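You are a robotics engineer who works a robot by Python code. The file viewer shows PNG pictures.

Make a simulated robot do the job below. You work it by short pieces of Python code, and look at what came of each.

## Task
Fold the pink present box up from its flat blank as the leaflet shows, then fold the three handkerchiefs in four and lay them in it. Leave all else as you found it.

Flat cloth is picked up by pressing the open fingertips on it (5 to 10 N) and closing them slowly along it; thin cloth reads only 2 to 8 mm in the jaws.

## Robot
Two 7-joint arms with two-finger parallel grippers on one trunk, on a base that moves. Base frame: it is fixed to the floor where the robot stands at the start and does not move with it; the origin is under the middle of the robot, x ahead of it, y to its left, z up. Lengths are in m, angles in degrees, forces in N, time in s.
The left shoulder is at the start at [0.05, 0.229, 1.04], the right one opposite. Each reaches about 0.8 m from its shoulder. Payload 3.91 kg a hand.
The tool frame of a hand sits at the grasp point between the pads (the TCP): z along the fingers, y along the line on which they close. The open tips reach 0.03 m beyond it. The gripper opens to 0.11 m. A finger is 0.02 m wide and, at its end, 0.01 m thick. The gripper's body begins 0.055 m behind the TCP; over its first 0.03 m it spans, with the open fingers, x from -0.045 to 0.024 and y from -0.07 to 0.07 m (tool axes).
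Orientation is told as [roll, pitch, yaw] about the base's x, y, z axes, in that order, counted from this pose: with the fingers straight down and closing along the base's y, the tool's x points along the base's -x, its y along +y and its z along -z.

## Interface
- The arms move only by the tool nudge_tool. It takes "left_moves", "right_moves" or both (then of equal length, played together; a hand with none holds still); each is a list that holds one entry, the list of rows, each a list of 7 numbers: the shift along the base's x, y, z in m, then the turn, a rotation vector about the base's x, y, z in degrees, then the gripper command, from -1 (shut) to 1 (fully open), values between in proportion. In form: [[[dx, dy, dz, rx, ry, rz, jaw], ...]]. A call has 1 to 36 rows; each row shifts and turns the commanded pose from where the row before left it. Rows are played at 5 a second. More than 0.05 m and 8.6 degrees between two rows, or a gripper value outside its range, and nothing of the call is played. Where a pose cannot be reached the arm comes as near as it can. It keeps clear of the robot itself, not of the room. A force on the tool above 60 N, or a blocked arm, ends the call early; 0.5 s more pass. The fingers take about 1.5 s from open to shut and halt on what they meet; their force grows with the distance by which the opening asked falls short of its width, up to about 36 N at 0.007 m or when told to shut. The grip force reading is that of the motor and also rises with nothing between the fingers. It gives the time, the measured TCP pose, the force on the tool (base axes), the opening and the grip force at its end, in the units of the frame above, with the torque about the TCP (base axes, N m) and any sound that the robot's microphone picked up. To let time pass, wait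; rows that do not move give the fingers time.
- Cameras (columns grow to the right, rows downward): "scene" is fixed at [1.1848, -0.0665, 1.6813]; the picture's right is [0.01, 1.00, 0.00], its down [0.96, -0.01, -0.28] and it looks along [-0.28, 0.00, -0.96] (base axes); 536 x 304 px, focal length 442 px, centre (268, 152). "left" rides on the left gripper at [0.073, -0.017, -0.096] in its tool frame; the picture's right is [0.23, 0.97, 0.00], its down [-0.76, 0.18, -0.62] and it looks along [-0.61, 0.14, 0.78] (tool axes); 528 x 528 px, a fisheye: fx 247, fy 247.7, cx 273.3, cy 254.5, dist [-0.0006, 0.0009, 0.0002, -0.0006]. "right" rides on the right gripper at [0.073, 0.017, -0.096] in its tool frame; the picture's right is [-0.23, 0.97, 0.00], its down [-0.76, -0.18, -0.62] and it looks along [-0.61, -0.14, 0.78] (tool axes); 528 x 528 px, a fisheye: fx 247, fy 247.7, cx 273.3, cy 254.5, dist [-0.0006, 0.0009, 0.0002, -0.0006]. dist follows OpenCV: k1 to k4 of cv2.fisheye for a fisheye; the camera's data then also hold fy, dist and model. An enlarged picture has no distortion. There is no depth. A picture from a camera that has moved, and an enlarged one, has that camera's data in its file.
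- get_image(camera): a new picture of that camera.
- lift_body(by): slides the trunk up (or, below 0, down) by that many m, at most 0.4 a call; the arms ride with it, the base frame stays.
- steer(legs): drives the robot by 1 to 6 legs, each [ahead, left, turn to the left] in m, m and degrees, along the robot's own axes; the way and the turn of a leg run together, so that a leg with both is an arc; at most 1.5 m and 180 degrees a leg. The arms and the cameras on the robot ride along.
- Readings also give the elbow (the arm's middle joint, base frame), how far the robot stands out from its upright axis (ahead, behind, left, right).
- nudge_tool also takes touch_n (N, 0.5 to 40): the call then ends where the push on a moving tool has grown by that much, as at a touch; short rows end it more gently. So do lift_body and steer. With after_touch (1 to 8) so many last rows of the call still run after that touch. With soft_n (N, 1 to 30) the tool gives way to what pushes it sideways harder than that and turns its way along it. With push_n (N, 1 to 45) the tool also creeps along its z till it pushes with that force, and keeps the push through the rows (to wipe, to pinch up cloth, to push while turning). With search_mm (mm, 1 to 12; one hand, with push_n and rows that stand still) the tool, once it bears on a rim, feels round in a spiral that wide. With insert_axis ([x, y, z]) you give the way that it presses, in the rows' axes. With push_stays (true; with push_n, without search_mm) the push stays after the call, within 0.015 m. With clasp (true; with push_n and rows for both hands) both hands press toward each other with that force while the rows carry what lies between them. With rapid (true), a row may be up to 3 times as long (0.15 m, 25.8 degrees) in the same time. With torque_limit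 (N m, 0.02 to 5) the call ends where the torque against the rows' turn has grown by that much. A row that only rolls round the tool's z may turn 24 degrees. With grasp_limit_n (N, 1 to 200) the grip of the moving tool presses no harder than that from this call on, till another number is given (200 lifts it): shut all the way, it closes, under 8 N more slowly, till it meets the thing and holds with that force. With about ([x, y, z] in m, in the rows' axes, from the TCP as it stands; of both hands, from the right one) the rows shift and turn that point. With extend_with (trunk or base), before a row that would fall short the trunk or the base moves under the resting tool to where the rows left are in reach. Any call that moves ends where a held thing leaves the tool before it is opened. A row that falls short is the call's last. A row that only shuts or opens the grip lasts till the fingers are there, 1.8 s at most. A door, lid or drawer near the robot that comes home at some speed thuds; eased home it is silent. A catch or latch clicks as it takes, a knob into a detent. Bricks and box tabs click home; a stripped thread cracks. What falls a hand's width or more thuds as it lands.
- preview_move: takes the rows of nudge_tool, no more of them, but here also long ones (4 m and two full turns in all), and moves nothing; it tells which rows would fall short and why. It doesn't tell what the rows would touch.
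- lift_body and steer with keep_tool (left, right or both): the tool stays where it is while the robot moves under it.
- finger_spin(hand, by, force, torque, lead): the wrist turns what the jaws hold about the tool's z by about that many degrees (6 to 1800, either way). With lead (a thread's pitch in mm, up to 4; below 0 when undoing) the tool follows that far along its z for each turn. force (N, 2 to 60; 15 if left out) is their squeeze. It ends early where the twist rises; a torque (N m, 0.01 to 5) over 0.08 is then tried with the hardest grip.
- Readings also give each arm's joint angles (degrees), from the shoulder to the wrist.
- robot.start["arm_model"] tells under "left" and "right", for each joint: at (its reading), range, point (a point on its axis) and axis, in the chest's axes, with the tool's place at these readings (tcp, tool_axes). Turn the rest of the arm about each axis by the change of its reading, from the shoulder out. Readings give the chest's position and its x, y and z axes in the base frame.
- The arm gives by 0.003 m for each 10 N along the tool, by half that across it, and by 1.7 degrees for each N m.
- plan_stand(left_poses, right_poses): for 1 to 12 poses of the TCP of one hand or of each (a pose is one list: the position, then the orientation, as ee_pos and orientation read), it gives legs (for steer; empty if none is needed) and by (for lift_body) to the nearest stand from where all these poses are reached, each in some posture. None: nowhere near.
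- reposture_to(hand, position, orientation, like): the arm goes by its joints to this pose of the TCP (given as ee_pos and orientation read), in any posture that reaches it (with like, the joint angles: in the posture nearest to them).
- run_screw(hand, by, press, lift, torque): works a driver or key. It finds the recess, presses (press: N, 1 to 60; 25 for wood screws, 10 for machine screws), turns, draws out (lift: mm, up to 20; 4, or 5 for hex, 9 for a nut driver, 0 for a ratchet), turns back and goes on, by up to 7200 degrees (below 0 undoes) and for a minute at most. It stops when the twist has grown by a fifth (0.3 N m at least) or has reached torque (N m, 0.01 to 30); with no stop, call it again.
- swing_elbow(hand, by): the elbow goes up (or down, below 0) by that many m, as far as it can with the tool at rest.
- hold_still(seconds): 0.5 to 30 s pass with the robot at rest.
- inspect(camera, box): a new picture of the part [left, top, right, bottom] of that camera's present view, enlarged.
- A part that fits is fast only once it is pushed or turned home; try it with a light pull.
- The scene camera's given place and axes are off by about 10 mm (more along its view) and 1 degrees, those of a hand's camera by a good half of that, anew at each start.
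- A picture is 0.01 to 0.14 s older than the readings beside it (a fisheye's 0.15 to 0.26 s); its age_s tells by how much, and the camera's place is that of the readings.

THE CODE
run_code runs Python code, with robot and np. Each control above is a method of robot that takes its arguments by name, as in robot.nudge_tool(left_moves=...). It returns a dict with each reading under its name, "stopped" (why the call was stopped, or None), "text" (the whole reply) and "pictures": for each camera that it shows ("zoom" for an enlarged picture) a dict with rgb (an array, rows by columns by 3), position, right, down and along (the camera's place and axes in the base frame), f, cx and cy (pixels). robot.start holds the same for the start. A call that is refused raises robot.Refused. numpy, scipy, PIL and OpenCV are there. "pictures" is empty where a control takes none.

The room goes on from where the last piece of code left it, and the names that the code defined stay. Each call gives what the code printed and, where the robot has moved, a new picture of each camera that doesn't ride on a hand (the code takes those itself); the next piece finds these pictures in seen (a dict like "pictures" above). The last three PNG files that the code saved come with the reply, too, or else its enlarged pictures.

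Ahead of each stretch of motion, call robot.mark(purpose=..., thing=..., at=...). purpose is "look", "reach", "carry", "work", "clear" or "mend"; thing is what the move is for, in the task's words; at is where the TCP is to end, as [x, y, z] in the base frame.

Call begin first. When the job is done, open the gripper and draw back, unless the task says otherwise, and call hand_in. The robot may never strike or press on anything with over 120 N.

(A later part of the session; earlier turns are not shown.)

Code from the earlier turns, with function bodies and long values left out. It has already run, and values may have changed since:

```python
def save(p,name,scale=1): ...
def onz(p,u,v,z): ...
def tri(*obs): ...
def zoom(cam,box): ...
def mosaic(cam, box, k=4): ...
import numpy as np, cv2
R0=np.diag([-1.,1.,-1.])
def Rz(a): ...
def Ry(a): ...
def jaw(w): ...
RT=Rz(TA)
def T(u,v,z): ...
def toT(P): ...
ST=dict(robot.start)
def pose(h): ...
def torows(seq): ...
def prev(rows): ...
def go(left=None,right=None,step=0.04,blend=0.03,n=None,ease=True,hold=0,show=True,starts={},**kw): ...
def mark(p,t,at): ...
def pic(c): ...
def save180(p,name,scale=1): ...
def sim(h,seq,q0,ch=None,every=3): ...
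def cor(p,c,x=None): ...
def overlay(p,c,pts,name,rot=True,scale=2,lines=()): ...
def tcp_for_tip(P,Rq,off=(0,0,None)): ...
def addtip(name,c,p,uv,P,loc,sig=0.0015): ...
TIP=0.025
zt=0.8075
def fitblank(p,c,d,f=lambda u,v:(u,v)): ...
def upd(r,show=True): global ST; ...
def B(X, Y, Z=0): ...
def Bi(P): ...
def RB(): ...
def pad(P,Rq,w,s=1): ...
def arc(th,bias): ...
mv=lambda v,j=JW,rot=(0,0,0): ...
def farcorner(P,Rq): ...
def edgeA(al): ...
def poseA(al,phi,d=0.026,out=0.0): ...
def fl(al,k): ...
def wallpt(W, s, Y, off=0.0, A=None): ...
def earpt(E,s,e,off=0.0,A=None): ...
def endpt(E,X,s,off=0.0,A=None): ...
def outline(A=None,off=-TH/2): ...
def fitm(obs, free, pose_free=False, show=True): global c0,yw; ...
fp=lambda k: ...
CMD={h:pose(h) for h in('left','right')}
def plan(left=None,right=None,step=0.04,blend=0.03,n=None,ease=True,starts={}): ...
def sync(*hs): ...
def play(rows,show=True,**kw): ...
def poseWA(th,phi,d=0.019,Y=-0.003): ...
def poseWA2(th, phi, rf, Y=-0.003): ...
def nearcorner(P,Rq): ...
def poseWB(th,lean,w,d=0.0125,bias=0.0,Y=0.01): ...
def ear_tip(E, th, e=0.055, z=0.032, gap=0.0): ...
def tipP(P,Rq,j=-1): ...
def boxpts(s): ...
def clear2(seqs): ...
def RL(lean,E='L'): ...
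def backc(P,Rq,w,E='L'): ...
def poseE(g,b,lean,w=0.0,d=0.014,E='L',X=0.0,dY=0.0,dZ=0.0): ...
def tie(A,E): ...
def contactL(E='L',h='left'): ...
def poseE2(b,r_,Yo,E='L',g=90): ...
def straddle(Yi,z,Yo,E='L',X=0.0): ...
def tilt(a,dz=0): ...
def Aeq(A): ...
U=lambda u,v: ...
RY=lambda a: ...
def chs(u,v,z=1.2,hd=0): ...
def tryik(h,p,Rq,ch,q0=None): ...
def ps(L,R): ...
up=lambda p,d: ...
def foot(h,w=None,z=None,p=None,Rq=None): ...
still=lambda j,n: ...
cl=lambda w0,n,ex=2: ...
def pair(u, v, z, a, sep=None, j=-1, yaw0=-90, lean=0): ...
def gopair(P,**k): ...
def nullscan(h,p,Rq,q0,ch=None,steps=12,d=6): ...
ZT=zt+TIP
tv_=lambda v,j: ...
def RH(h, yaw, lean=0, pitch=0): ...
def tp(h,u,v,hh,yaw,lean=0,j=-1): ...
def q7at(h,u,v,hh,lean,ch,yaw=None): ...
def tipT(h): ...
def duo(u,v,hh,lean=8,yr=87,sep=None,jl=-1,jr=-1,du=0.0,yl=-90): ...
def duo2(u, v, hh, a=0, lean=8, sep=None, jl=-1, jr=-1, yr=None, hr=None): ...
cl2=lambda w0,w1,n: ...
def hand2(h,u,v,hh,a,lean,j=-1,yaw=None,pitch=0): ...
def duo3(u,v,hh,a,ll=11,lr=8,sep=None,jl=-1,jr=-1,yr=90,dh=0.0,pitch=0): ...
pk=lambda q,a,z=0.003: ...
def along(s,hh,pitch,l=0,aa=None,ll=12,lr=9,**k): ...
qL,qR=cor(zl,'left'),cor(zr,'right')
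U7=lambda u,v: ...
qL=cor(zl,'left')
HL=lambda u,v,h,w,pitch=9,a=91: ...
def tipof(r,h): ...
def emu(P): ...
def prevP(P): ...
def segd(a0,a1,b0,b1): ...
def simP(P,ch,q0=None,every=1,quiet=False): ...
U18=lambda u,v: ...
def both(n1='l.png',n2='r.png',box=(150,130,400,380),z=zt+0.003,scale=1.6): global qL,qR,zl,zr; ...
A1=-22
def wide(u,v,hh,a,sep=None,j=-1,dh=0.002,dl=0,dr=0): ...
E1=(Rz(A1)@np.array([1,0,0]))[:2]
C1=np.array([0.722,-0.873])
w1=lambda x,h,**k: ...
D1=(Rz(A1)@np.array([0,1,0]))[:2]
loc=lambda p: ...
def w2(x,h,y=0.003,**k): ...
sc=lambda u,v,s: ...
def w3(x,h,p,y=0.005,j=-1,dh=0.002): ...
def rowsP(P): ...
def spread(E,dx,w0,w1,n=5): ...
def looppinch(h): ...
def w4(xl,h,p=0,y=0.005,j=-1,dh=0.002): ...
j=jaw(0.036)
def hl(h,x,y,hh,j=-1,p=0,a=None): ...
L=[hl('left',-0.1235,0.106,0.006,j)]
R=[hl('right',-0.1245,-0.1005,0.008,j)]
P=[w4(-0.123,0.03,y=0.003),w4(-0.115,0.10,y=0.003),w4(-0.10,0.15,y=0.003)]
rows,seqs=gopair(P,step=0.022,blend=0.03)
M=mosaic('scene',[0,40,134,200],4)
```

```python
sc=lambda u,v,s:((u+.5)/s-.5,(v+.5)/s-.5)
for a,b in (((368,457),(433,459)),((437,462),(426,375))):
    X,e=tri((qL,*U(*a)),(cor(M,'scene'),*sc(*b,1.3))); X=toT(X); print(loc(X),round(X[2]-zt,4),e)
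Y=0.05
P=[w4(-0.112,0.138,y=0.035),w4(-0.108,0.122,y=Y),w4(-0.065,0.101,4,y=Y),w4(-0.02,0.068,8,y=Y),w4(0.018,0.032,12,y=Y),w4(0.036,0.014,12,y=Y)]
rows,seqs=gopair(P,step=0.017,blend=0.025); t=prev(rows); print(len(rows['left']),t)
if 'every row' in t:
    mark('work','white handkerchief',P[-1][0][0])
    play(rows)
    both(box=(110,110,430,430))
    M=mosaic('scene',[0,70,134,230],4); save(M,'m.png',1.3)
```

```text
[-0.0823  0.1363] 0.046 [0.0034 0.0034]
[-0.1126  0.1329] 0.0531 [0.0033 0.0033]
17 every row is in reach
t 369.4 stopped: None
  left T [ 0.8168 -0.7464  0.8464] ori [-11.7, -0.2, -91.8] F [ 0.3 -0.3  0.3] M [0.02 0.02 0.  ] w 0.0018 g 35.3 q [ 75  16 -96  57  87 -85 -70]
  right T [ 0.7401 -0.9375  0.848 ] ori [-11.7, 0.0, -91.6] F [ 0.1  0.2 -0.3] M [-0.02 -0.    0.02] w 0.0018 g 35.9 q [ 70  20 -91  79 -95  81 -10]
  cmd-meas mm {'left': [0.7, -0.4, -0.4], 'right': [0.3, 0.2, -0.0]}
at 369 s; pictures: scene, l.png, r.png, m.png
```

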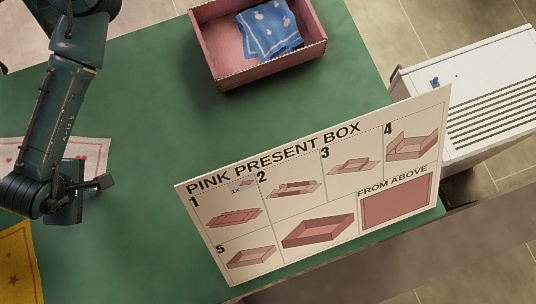

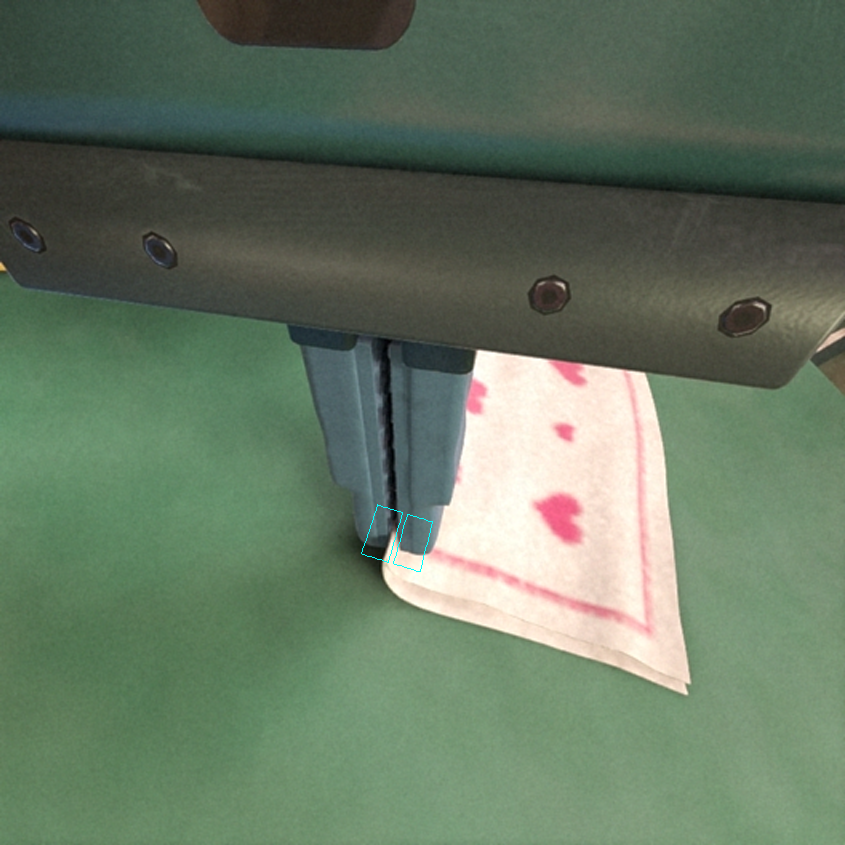

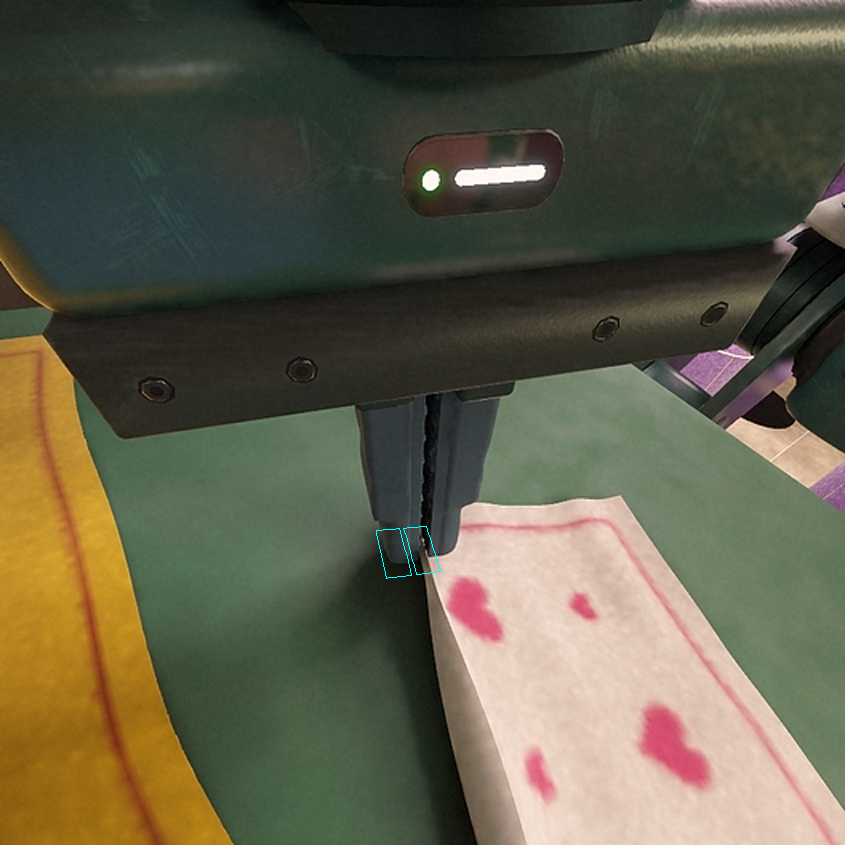

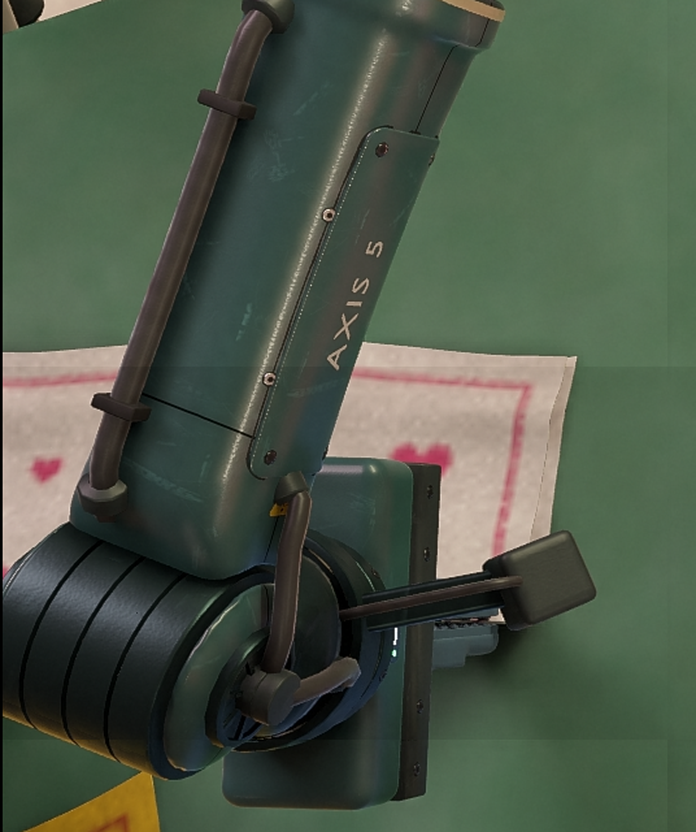

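```python
cl_=loc(pk(qL,U(689,687),0.003)); cr_=loc(pk(qR,U(620,496),0.004)); print(cl_,cr_)
P=[w4(0.040,0.010,12,y=Y),w4(0.046,0.009,12,y=Y,j=jaw(0.013)),w4(0.052,0.009,11,y=Y,j=jaw(0.024)),w4(0.059,0.011,9,y=Y,j=jaw(0.028)),w4(0.062,0.022,7,y=Y,j=jaw(0.030))]
rows=rowsP(P)
ym=(cl_[1]+cr_[1])/2; xm=(cl_[0]+cr_[0])/2+0.061; print(xm,ym)
j5=jaw(0.05)
L=[hl('left',0.055,Y+0.10,0.05,jaw(0.035),3,A1+8),hl('left',0.02,ym+0.05,0.075,j5,0,A1+55),hl('left',xm,ym,0.055,j5,0,A1+90),hl('left',xm,ym,0.04,j5,0,A1+90)]
R=[hl('right',0.058,Y-0.108,0.06,jaw(0.04),3,A1+8),(T(0.785,-1.01,ZT+0.10),RY(-55),jaw(0.07)),(T(0.81,-1.03,ZT+0.10),RY(0),jaw(0.10))]
r2,seqs=plan(L,R,step=0.04,starts={'left':P[-1][0],'right':P[-1][1]})
rows={h:rows[h]+r2[h] for h in rows}; t=prev(rows); print(len(rows['left']),t,clear2(seqs).round(3))
```

```text
[-0.0672  0.174 ] [-0.0732 -0.0698]
-0.0092 0.052099999999999994
24 every row is in reach [0.061 0.062 0.063 0.062 0.062 0.061 0.06  0.063 0.068 0.075 0.076 0.072 0.07  0.069 0.071 0.075 0.081 0.084 0.08  0.08 ]
at 369 s; pictures: scene
```

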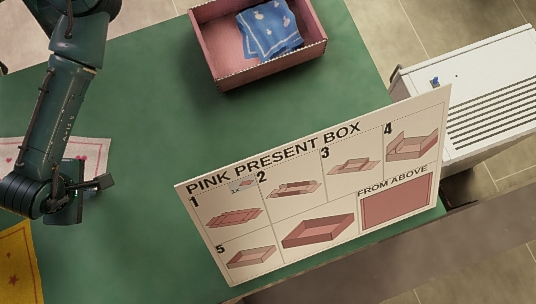

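```python
mark('clear','white handkerchief',P[-1][0][0])
play({h:rows[h][:5] for h in rows},show=False) if False else None
mark('reach','white handkerchief',L[-1][0])
play(rows)
zl=zoom('left',(90,70,450,430)); qL=cor(zl,'left'); overlay(zl,'left',[],'l.png',scale=1.6,lines=foot('left',z=zt+0.003))
pr=pic('right'); save180(pr,'r.png',1.6)
M=mosaic('scene',[0,70,134,230],4); save(M,'m.png',1.3)
```

```text
t 374.6 stopped: None
  left T [ 0.7323 -0.8208  0.8725] ori [0.3, -0.2, -1.9] F [ 0.2 -0.1  0.3] M [0.   0.04 0.01] w 0.0499 g 0.0 q [ 75  22 -95  92  75 -80  49]
  right T [ 0.8101 -1.0305  0.9328] ori [-0.1, -0.3, 20.2] F [-0.2  0.1  0.1] M [-0.01 -0.03  0.  ] w 0.0987 g 0.0 q [  83   31  -93   82  -96   83 -129]
  cmd-meas mm {'left': [0.7, -0.4, -0.0], 'right': [-0.1, 0.5, -0.3]}
at 375 s; pictures: scene, l.png, r.png, m.png
```

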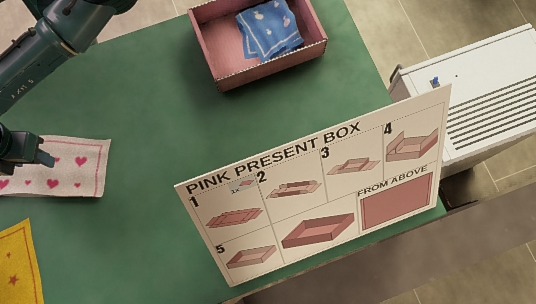

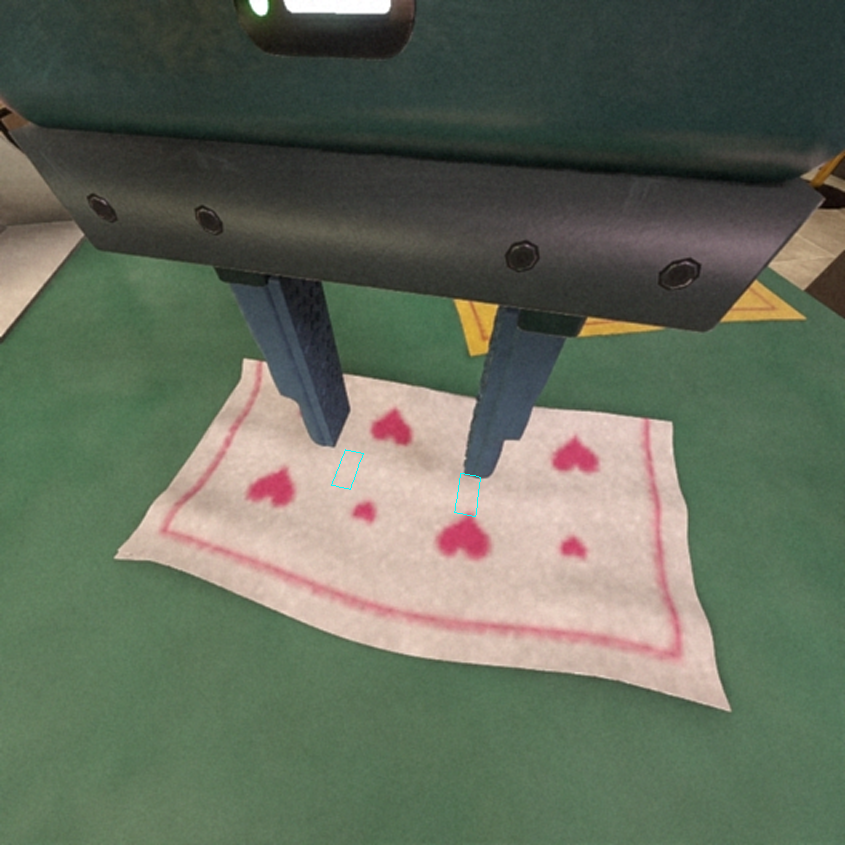

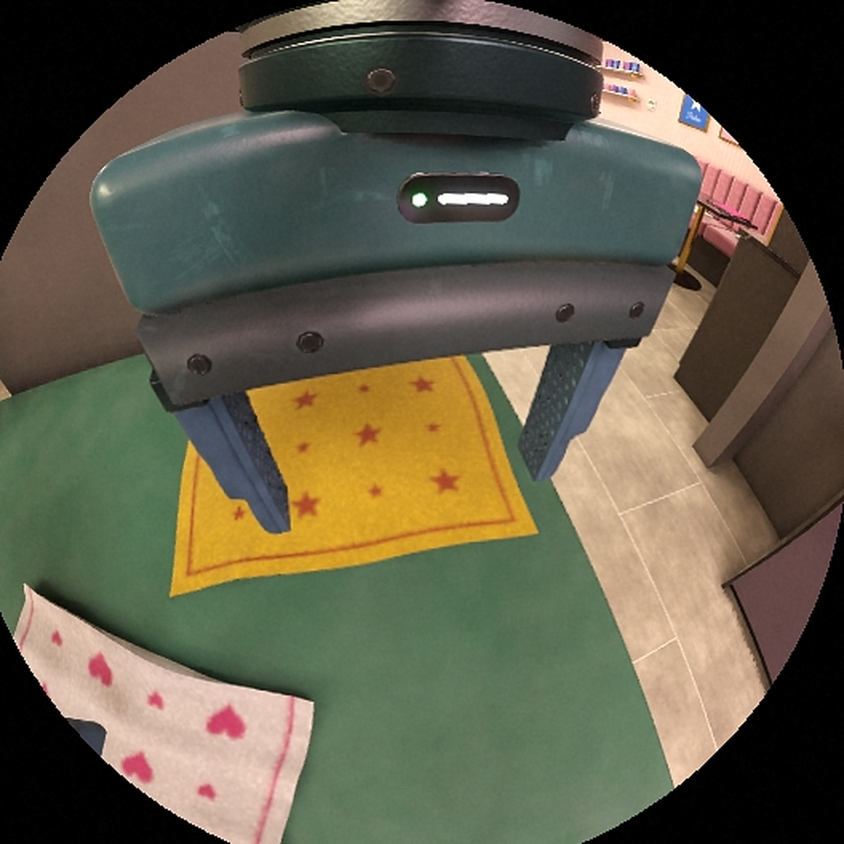

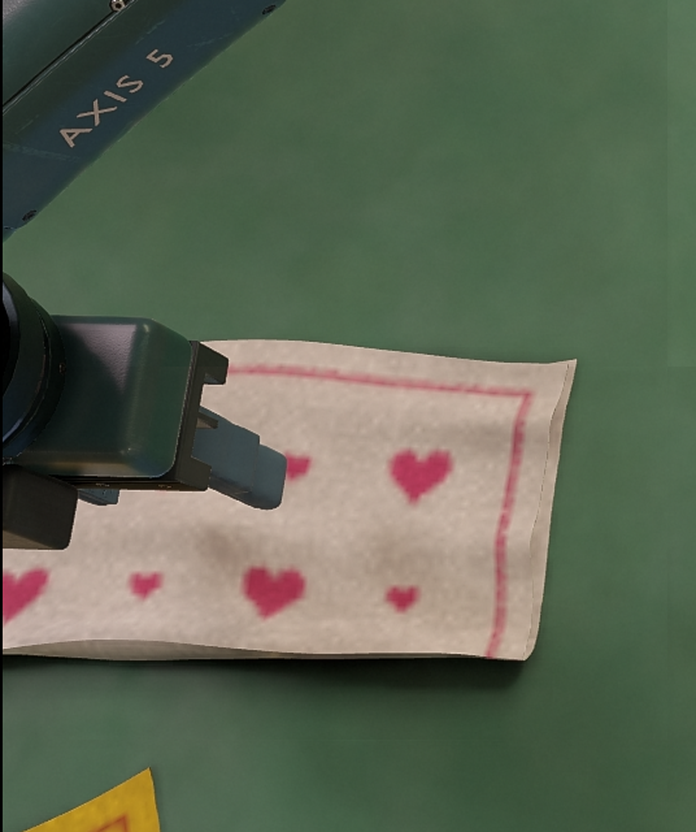

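```python
cs=[loc(pk(qL,U(*a),z)) for a,z in (((114,557),0.003),((731,711),0.003),((243,359),0.006),((672,421),0.006),((410,657),0.004),((410,384),0.012),((364,512),0.004),((463,538),0.004))]
print(np.array(cs)); print(loc(tipT('left')))
# can the left hand sweep over the box's left rim from here?
HB=lambda v,h,p,u=0.615,j=-1,a=90:hand2('left',u,v,h,a,0,j,pitch=p)
seq=[(*CMD['left'],-1),HB(-0.6,0.2,0),HB(-0.35,0.2,0)]+[HB(*x) for x in ((-0.15,0.19,-8),(-0.132,0.165,-10),(-0.14,0.137,-12),(-0.17,0.106,-14),(-0.208,0.092,-16),(-0.248,0.075,-16),(-0.298,0.05,-15),(-0.348,0.03,-12),(-0.388,0.02,-9))]
print(robot.preview_move(left_moves=[torows(seq)])['text'])
_=sim('left',seq,ST['left_joint angles'],every=1)
```

```text
[[-0.0714  0.1653]
 [-0.067  -0.0723]
 [ 0.0458  0.1688]
 [ 0.0521 -0.0768]
 [-0.0769  0.0349]
 [ 0.0428  0.0622]
 [-0.0296  0.067 ]
 [-0.0311  0.022 ]]
[-0.0099  0.0523]
every row is in reach
0 [ 75.  22. -94.  91.  76. -80.  49.] err 0.0000 elb [ 0.62 -0.55  1.12] wr [ 0.73 -0.82  1.06]
1 [ 89.  74. -83. 132.  94. -95.  58.] err 0.0000 elb [ 0.44 -0.36  1.2 ] wr [ 0.61 -0.6   1.22]
2 [ 88.  97. -84. 103.  91. -94.   6.] err 0.0000 elb [ 0.32 -0.34  1.2 ] wr [ 0.61 -0.35  1.22]
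3 [ 87.  89. -84.  61.  81. -89. -28.] err 0.0000 elb [ 0.36 -0.34  1.2 ] wr [ 0.61 -0.18  1.21]
4 [ 84.  88. -87.  57.  82. -83. -30.] err 0.0000 elb [ 0.37 -0.34  1.19] wr [ 0.61 -0.17  1.18]
5 [ 81.  89. -89.  62.  83. -77. -25.] err 0.0000 elb [ 0.36 -0.34  1.19] wr [ 0.61 -0.18  1.15]
6 [ 78.  92. -93.  73.  81. -72. -15.] err 0.0000 elb [ 0.35 -0.34  1.19] wr [ 0.61 -0.22  1.12]
7 [ 76.  94. -94.  84.  76. -71.  -5.] err 0.0000 elb [ 0.34 -0.34  1.19] wr [ 0.61 -0.27  1.11]
8 [ 75.  94. -95.  92.  73. -70.   4.] err 0.0000 elb [ 0.34 -0.34  1.19] wr [ 0.61 -0.31  1.09]
9 [ 73.  92. -98.  99.  71. -68.  14.] err 0.0000 elb [ 0.34 -0.34  1.19] wr [ 0.61 -0.35  1.07]
10 [ 71.  90. -99. 104.  70. -67.  22.] err 0.0000 elb [ 0.35 -0.34  1.19] wr [ 0.61 -0.39  1.05]
11 [  71.   88. -100.  108.   70.  -66.   27.] err 0.0000 elb [ 0.36 -0.34  1.18] wr [ 0.61 -0.42  1.04]
at 375 s; pictures: scene
```

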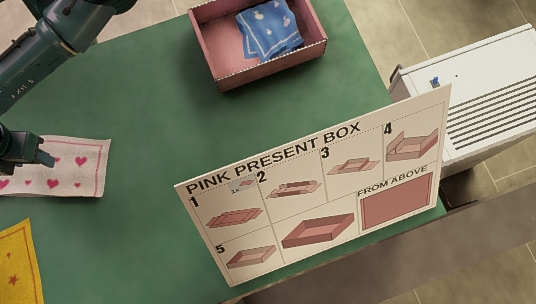

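```python
L=[hl('left',-0.013,0.046,0.006,j5,0,A1+90)]
mark('reach','white handkerchief',L[-1][0])
go(L,n=4,show=False)
mark('work','white handkerchief',L[-1][0]-[0,0,0.005])
play({'left':still(j5,4)},push_n=7)
r=play({'left':cl2(0.05,0.016,6)},push_n=7,grasp_limit_n=30)
zl=zoom('left',(110,90,430,410)); qL=cor(zl,'left'); save180(zl,'l.png',1.6)
M=mosaic('scene',[0,110,134,210],4); save(M,'m.png',1.6)
```

```text
t 376.8 stopped: None
  left T [ 0.7271 -0.8251  0.8324] ori [0.1, -0.3, -2.0] F [-1.2  1.5  9.3] M [-0.07  0.11 -0.02] w 0.0499 g 0.0 q [ 71  21 -96  89  72 -77  49]
  right T [ 0.8095 -1.0301  0.9334] ori [-0.1, -0.4, 20.0] F [-0.6  0.4 -0.2] M [-0.06 -0.07 -0.01] w 0.0987 g 0.0 q [  83   31  -93   82  -96   83 -129]
  cmd-meas mm {'left': [0.0, 0.0, 0.0], 'right': [0.0, 0.0, 0.0]}
t 381.2 stopped: None
  left T [ 0.7272 -0.8259  0.8323] ori [0.0, -0.3, -1.7] F [0.1 0.4 6.3] M [0.08 0.   0.02] w 0.0092 g 24.7 q [ 70  21 -96  89  72 -77  49]
  right T [ 0.8097 -1.0304  0.9331] ori [-0.1, -0.4, 20.0] F [-0.4 -0.  -0.3] M [-0.   -0.06  0.01] w 0.0987 g 0.1 q [  83   31  -93   82  -96   83 -129]
  cmd-meas mm {'left': [0.0, 0.0, 0.0], 'right': [0.0, 0.0, 0.0]}
at 381 s; pictures: scene, l.png, m.png
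```

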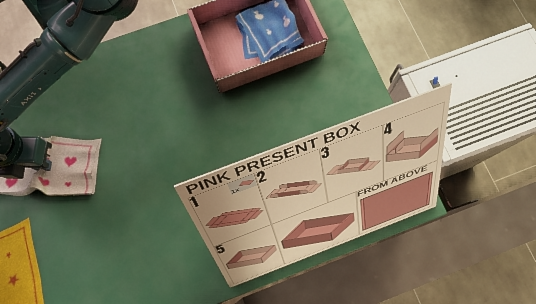

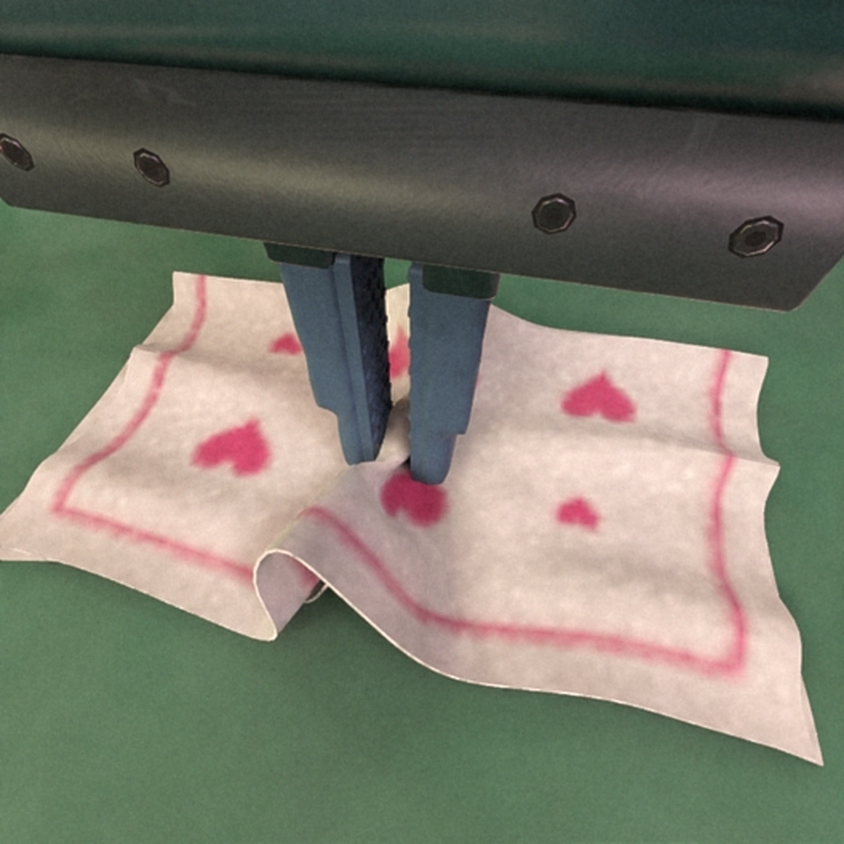

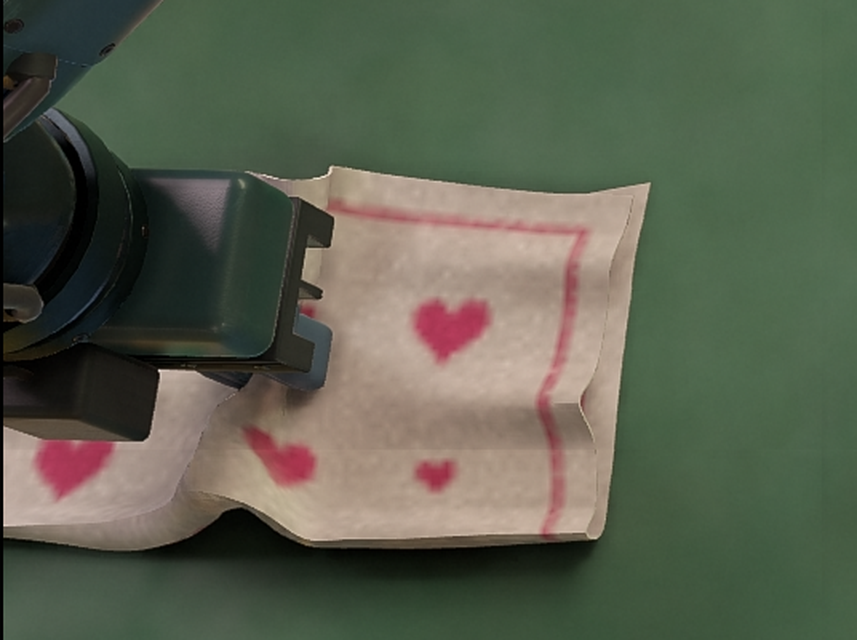

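```python
z1=zoom('left',(235,200,325,290)); save180(z1,'z1.png',1.6)
z2=zoom('right',(380,20,528,200)); save180(z2,'z2.png',1.6)
print(r['text'][:1200])
```

```text
time_s: 381.2
left_ee_pos: [0.9686, -0.5223, 0.8323]
left_orientation: [0.0, -0.3, -1.7]
left_wrist_force: [0.0, 0.4, 6.3]
left_mean force: [0.19, -0.12, 6.64]
left_moment: [0.07, 0.03, 0.02]
left_width: 0.0092
left_grip_force: 24.7
left_joint angles: [70.5, 20.9, -95.9, 88.6, 71.5, -76.9, 49.0]
left_elbow: [0.769, -0.3089, 1.0951]
right_ee_pos: [1.1169, -0.6855, 0.9331]
right_orientation: [-0.1, -0.4, 20.0]
right_wrist_force: [-0.4, -0.2, -0.3]
right_mean force: [-0.45, 0.05, -0.1]
right_moment: [0.02, -0.06, 0.01]
right_width: 0.0987
right_grip_force: 0.1
right_joint angles: [82.9, 30.9, -92.6, 81.7, -95.5, 82.9, -128.7]
right_elbow: [1.0011, -0.9611, 1.161]
left joints allow a turn about the tool's z of: [220.0, -160.0]
trunk travel left (down, up): [-0.416, 0.087]
robot x, y, heading: [0.57, -0.7225, 20.4]
stands out: [0.57, 0.3, 0.38, 0.44]
chest position: [0.5694, -0.7233, 1.1963]
chest axes: [[0.9393, 0.343, 0.0004], [-0.343, 0.9393, 0.0001], [-0.0003, -0.0003, 1.0]]
stops so far: 1, the hardest at 60 N
at 381 s; pictures: z1.png, z2.png
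```

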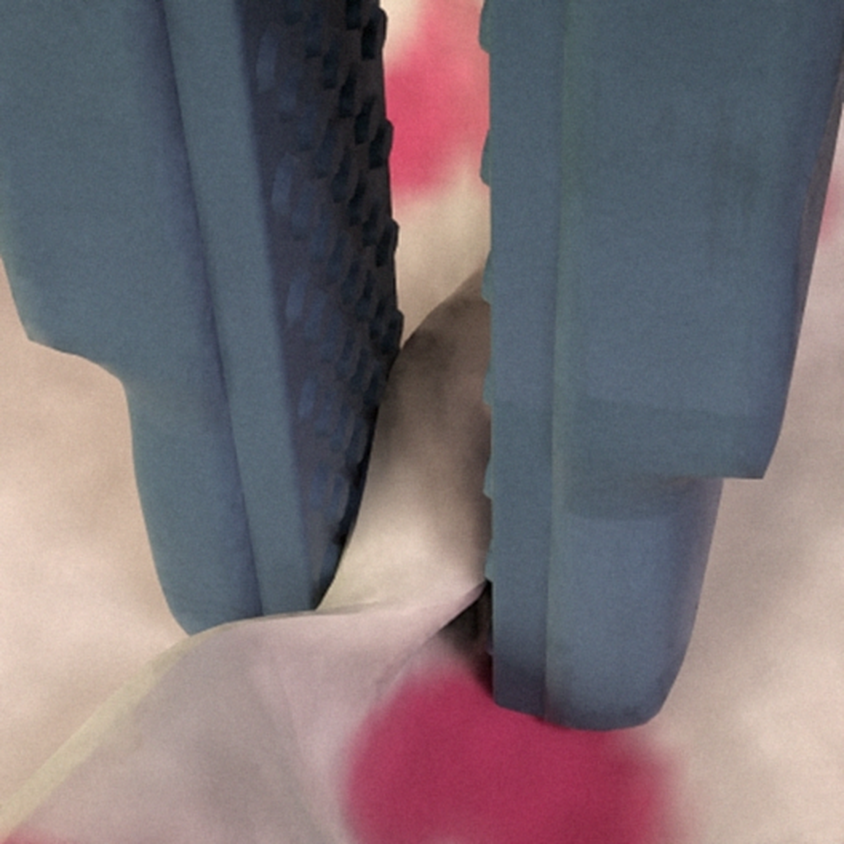

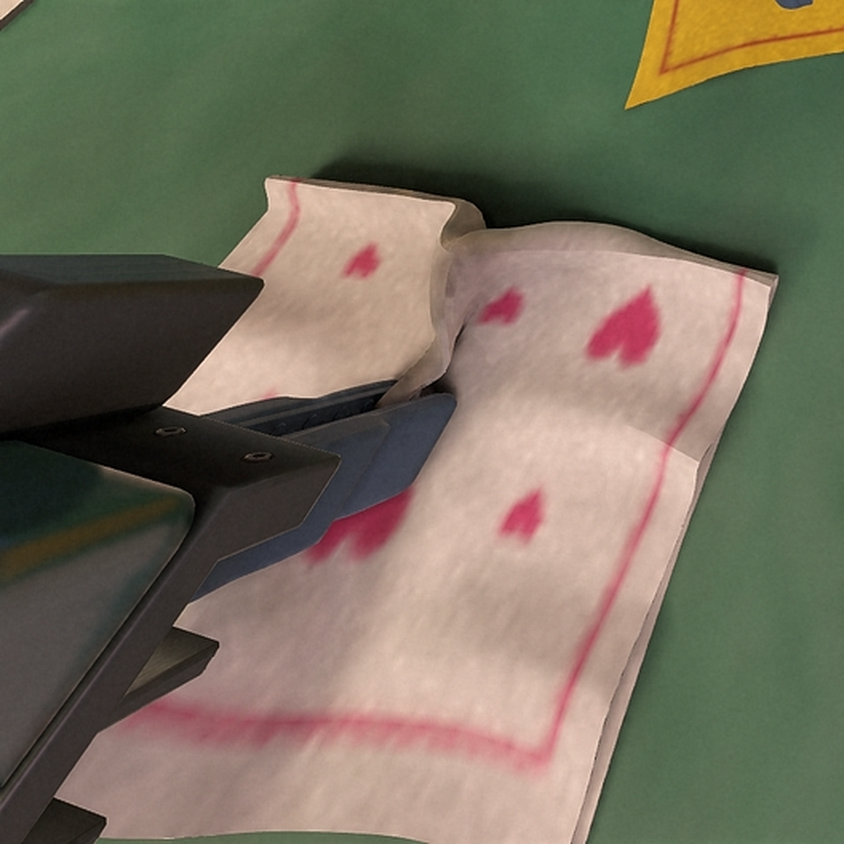

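```python
rows={'left':still(-1,1)+[[0,0,d,0,0,0,-1.0] for d in (0.002,0.003,0.004,0.007,0.011,0.014,0.012)]}
mark('work','white handkerchief',pose('left')[0]+[0,0,0.053])
play(rows,grasp_limit_n=30); sync()
z1=zoom('left',(130,110,410,390)); save180(z1,'z1.png',1.6)
z2=zoom('right',(380,20,528,200)); save180(z2,'z2.png',1.6)
M=mosaic('scene',[0,110,134,210],4); save(M,'m.png',1.6)
```

```text
t 383.4 stopped: None
  left T [ 0.7265 -0.8248  0.8824] ori [-0.1, -0.1, -1.7] F [ 0.5 -0.4 -0.2] M [0.04 0.06 0.01] w 0.009 g 25.5 q [ 74  23 -93  93  75 -82  50]
  right T [ 0.8099 -1.0303  0.933 ] ori [-0.1, -0.3, 20.0] F [-0.4  0.  -0.1] M [-0.01 -0.05  0.  ] w 0.0987 g 0.1 q [  83   31  -92   82  -96   83 -129]
  cmd-meas mm {'left': [0.8, -1.1, 2.9], 'right': [-0.2, -0.2, 0.1]}
at 384 s; pictures: scene, z1.png, z2.png, m.png
```

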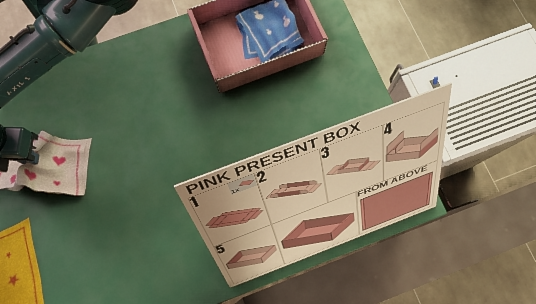

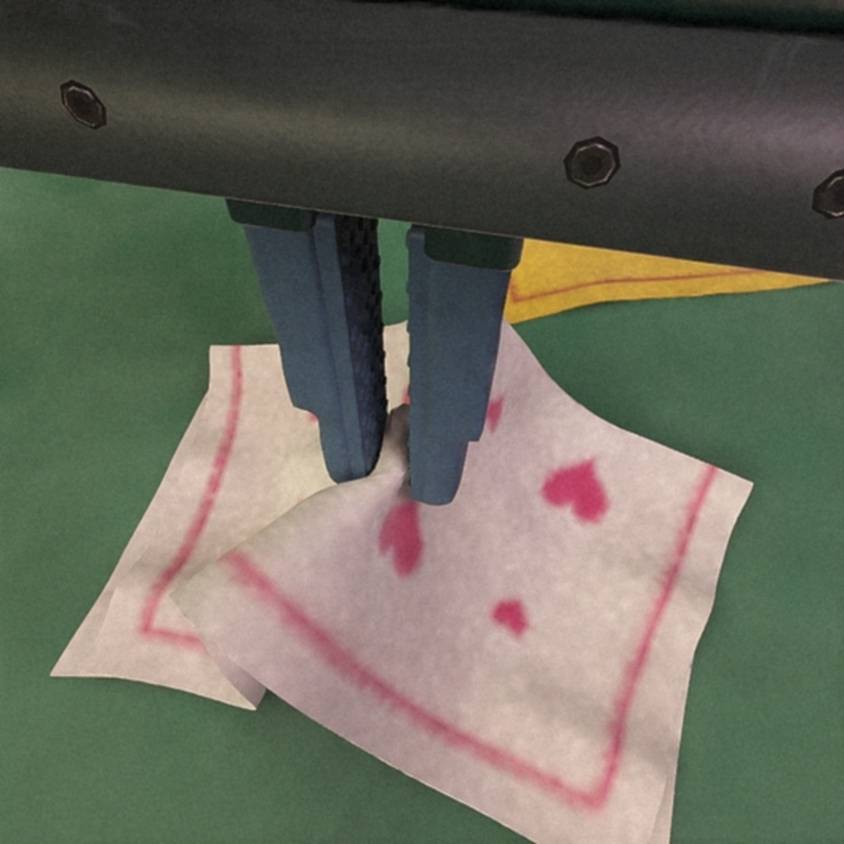

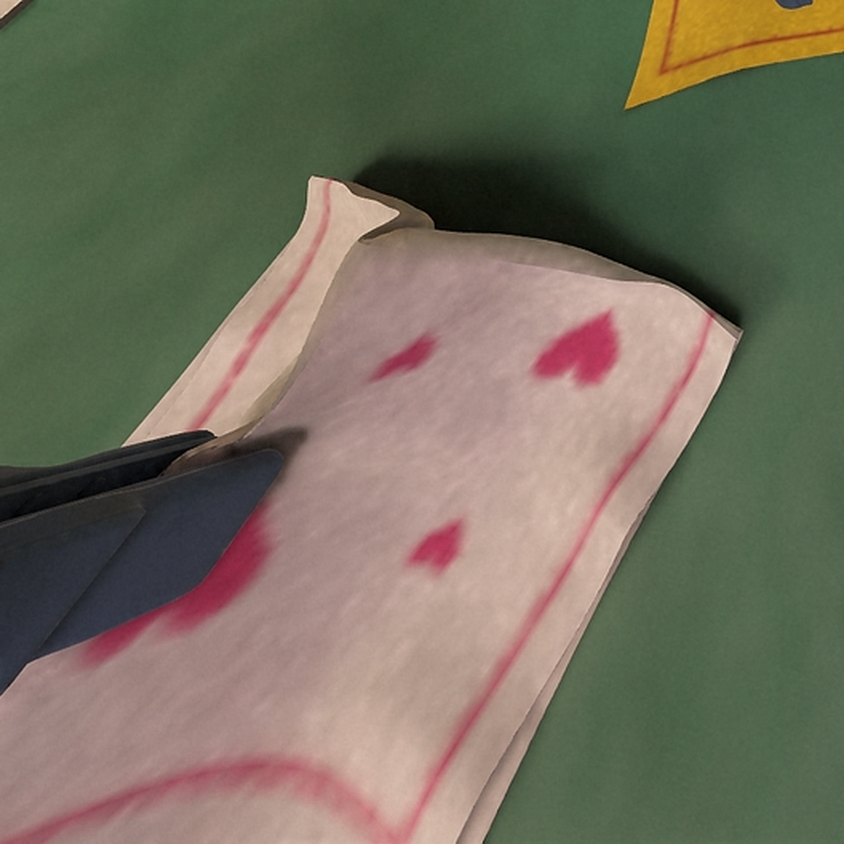

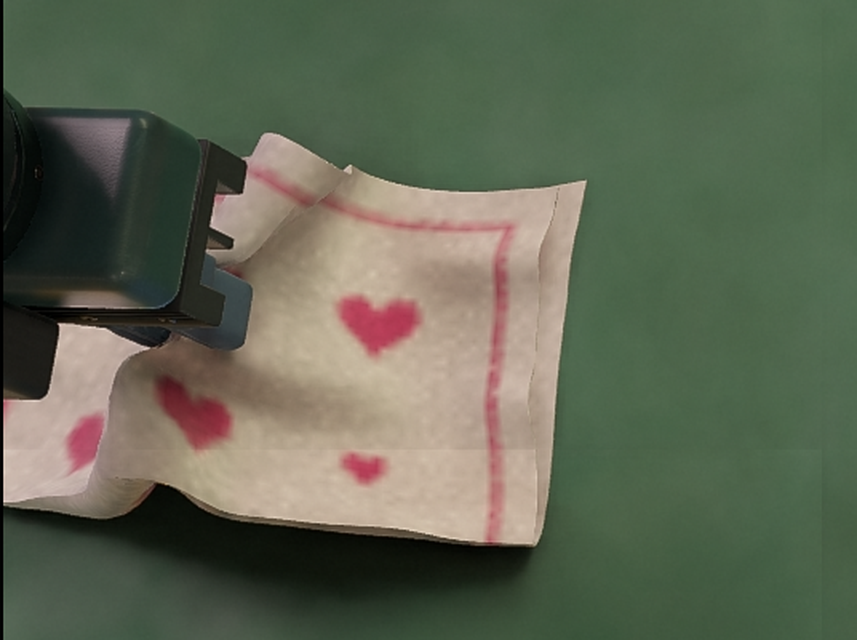

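```python
L=[hl('left',-0.013,0.046,0.13,-1,0,A1+90),hand2('left',0.71,-0.78,0.19,74,0,-1),hand2('left',0.67,-0.66,0.20,82,0,-1)]
mark('carry','white handkerchief',L[-1][0])
go(L,step=0.028,blend=0.05)
z1=zoom('left',(150,110,410,370)); save180(z1,'z1.png',1.6)
z2=zoom('right',(380,100,528,300)); save180(z2,'z2.png',1.6)
M=mosaic('scene',[20,50,154,180],4); save(M,'m.png',1.6)
```

```text
t 386.6 stopped: None
  left T [ 0.6706 -0.6604  1.0323] ori [0.0, 0.1, 12.2] F [ 0.3 -0.1 -0.1] M [0.03 0.03 0.01] w 0.0087 g 26.1 q [ 87  56 -82 120  92 -96  56]
  right T [ 0.8098 -1.0304  0.9327] ori [-0.1, -0.3, 20.0] F [ 0.   0.4 -0.1] M [-0.06  0.    0.01] w 0.0987 g 0.0 q [  83   31  -93   82  -95   82 -129]
  cmd-meas mm {'left': [-0.6, 0.4, 0.2], 'right': [0.1, 0.2, 0.3]}
at 387 s; pictures: scene, z1.png, z2.png, m.png
```

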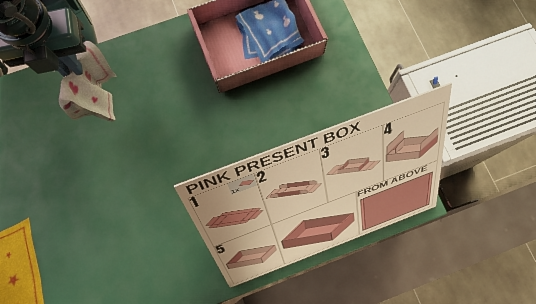

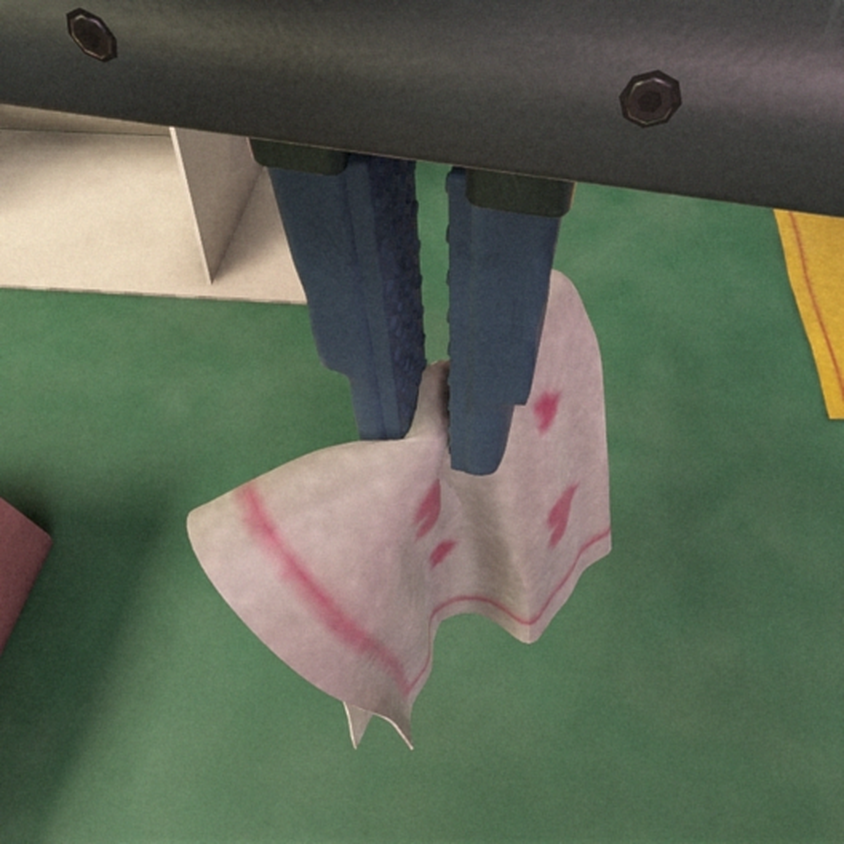

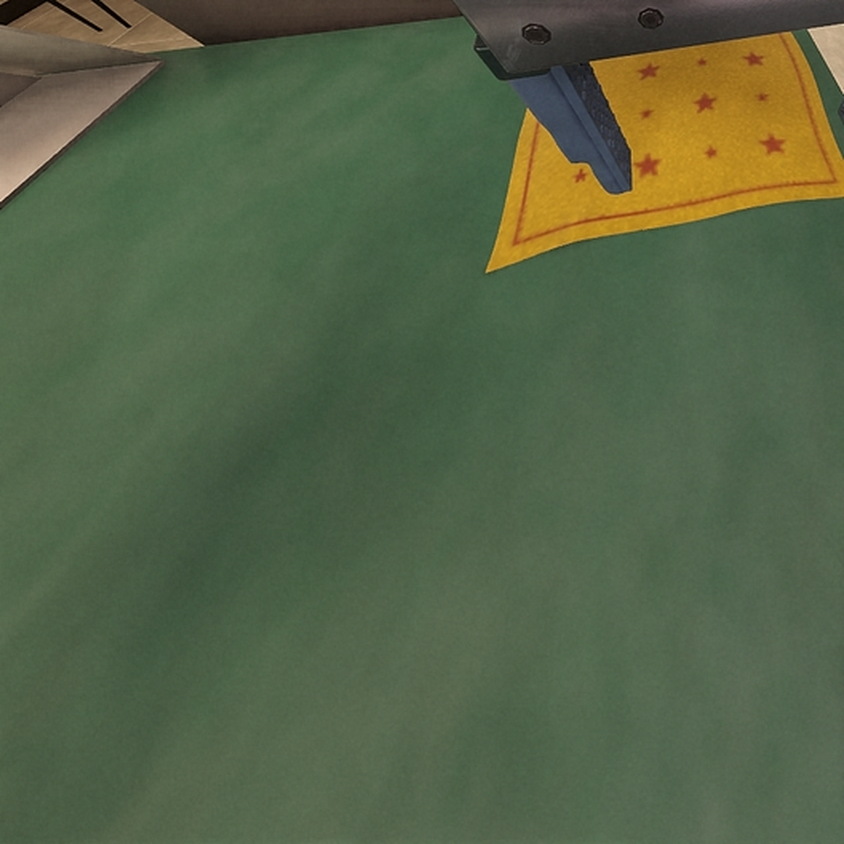

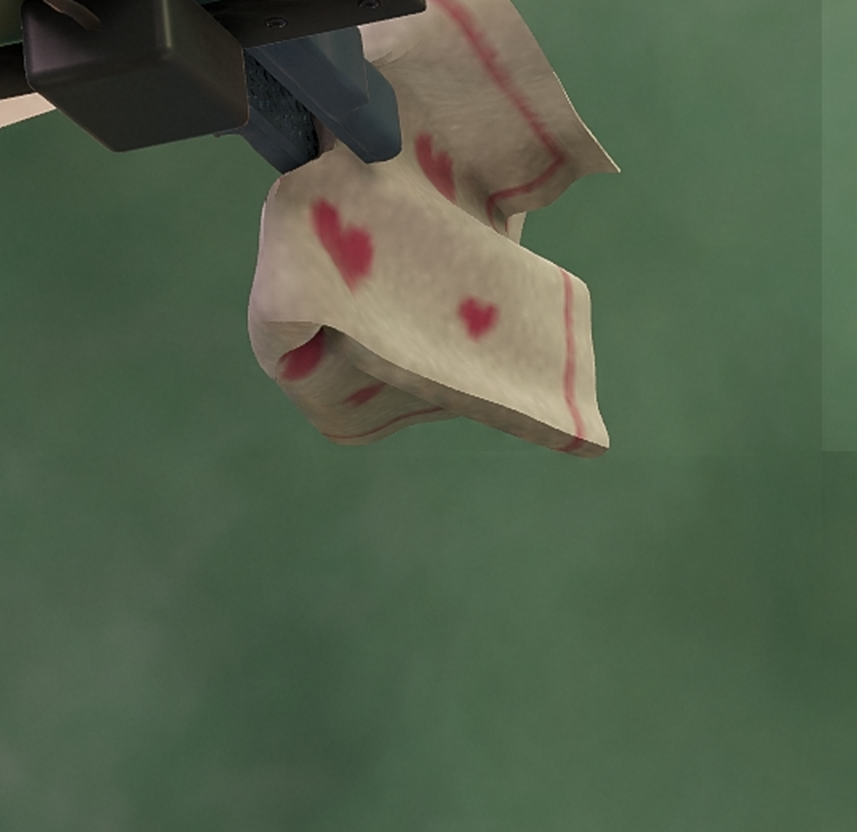

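```python
M=mosaic('scene',[30,20,164,140],5); save(M,'m.png',1.3)
q1=cor(z1,'left'); t=tipT('left'); print(t)
for nm,a in (('near end',(188,520)),('far end',(555,270))):
    print(nm,[ (toT(onz(q1,*U(*a),zt+z))[:2]-t[:2]).round(3).tolist() for z in (0.20,0.19,0.18,0.17)])
for nm,a in (('c1',(356,748)),('c2',(412,748)),('far c',(610,548)),('mid',(533,642)),('mid2',(455,612))):
    print(nm,[ (toT(onz(q1,*U(*a),zt+z))[:2]-t[:2]).round(3).tolist() for z in (0.09,0.08,0.07)])
```

```text
[ 0.6706 -0.6604  0.1998]
near end [[-0.027, 0.049], [-0.023, 0.054], [-0.019, 0.059], [-0.015, 0.063]]
far end [[0.052, -0.026], [0.062, -0.027], [0.073, -0.029], [0.083, -0.03]]
c1 [[-0.052, 0.024], [-0.051, 0.025], [-0.05, 0.027]]
c2 [[-0.051, 0.006], [-0.05, 0.007], [-0.049, 0.008]]
far c [[0.02, -0.06], [0.024, -0.062], [0.028, -0.064]]
mid [[-0.016, -0.031], [-0.013, -0.032], [-0.011, -0.033]]
mid2 [[-0.008, -0.004], [-0.005, -0.003], [-0.003, -0.003]]
at 387 s; pictures: m.png
```

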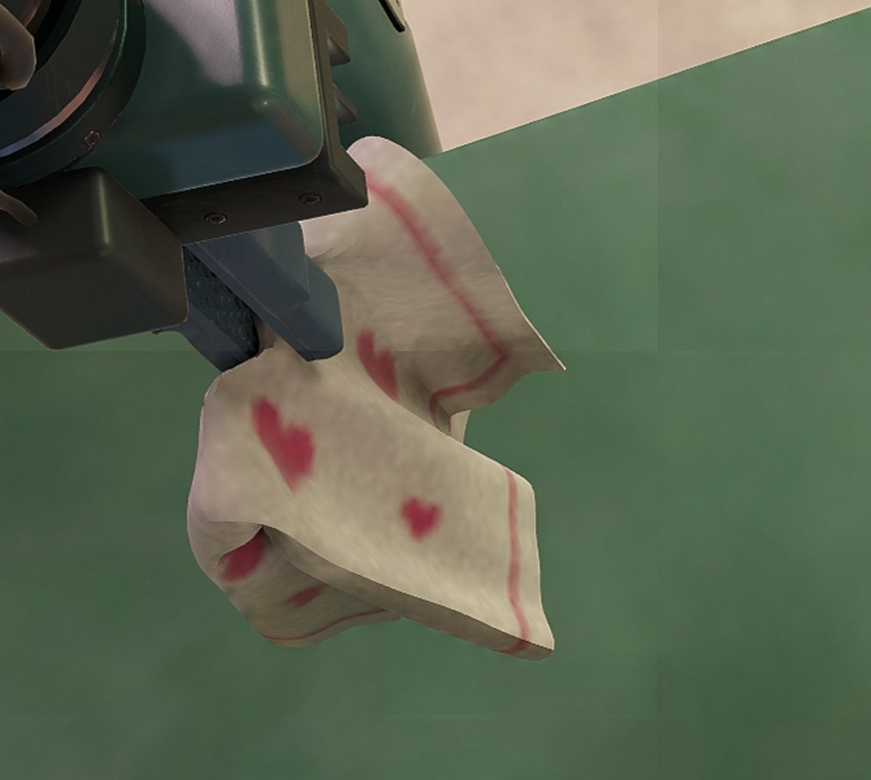

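```python
def HB(v,h,p,u=0.613,j=-1,tw=30,a=90):
    Rq=RT@Rz(a)@Ry(p)@Rz(-90+tw)@R0
    return (T(u,v,zt+h)-TIP*Rq[:,2],Rq,j)
L1=[HB(-0.50,0.218,0,0.63,tw=8),HB(-0.22,0.215,-5,tw=28),HB(-0.135,0.19,-9),HB(-0.132,0.15,-11)]
L2=[HB(*x) for x in ((-0.14,0.132,-12),(-0.168,0.108,-14),(-0.206,0.093,-16),(-0.246,0.079,-16),(-0.296,0.058,-15),(-0.346,0.04,-12),(-0.388,0.027,-9))]
r1,_=plan(L1,step=0.04,blend=0.06); r2,_=plan(L2,step=0.016,blend=0.03,starts={'left':L1[-1]})
rows={'left':r1['left']+r2['left']}; print(len(r1['left']),len(r2['left']),prev(rows))
mark('carry','white handkerchief',L2[-1][0])
play(r1,show=False); play(r2)
z1=zoom('left',(110,90,450,430)); save180(z1,'z1.png',1.6)
M=mosaic('scene',[170,0,350,110],5); save(M,'m.png',1.1)
```

```text
17 21 every row is in reach
t 395.8 stopped: None
  left T [ 0.6128 -0.3921  0.8594] ori [7.8, -4.6, 50.0] F [0.3 0.1 0.4] M [-0.    0.04  0.  ] w 0.0018 g 36.4 q [ 60  89 -88 109  71 -67  56]
  right T [ 0.8097 -1.0303  0.9328] ori [-0.1, -0.3, 20.0] F [-0.1  0.4 -0.3] M [-0.05 -0.01 -0.01] w 0.0987 g 0.1 q [  83   31  -93   82  -95   83 -129]
  cmd-meas mm {'left': [0.2, 0.2, -0.2], 'right': [0.1, 0.1, 0.2]}
at 396 s; pictures: scene, z1.png, m.png
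```

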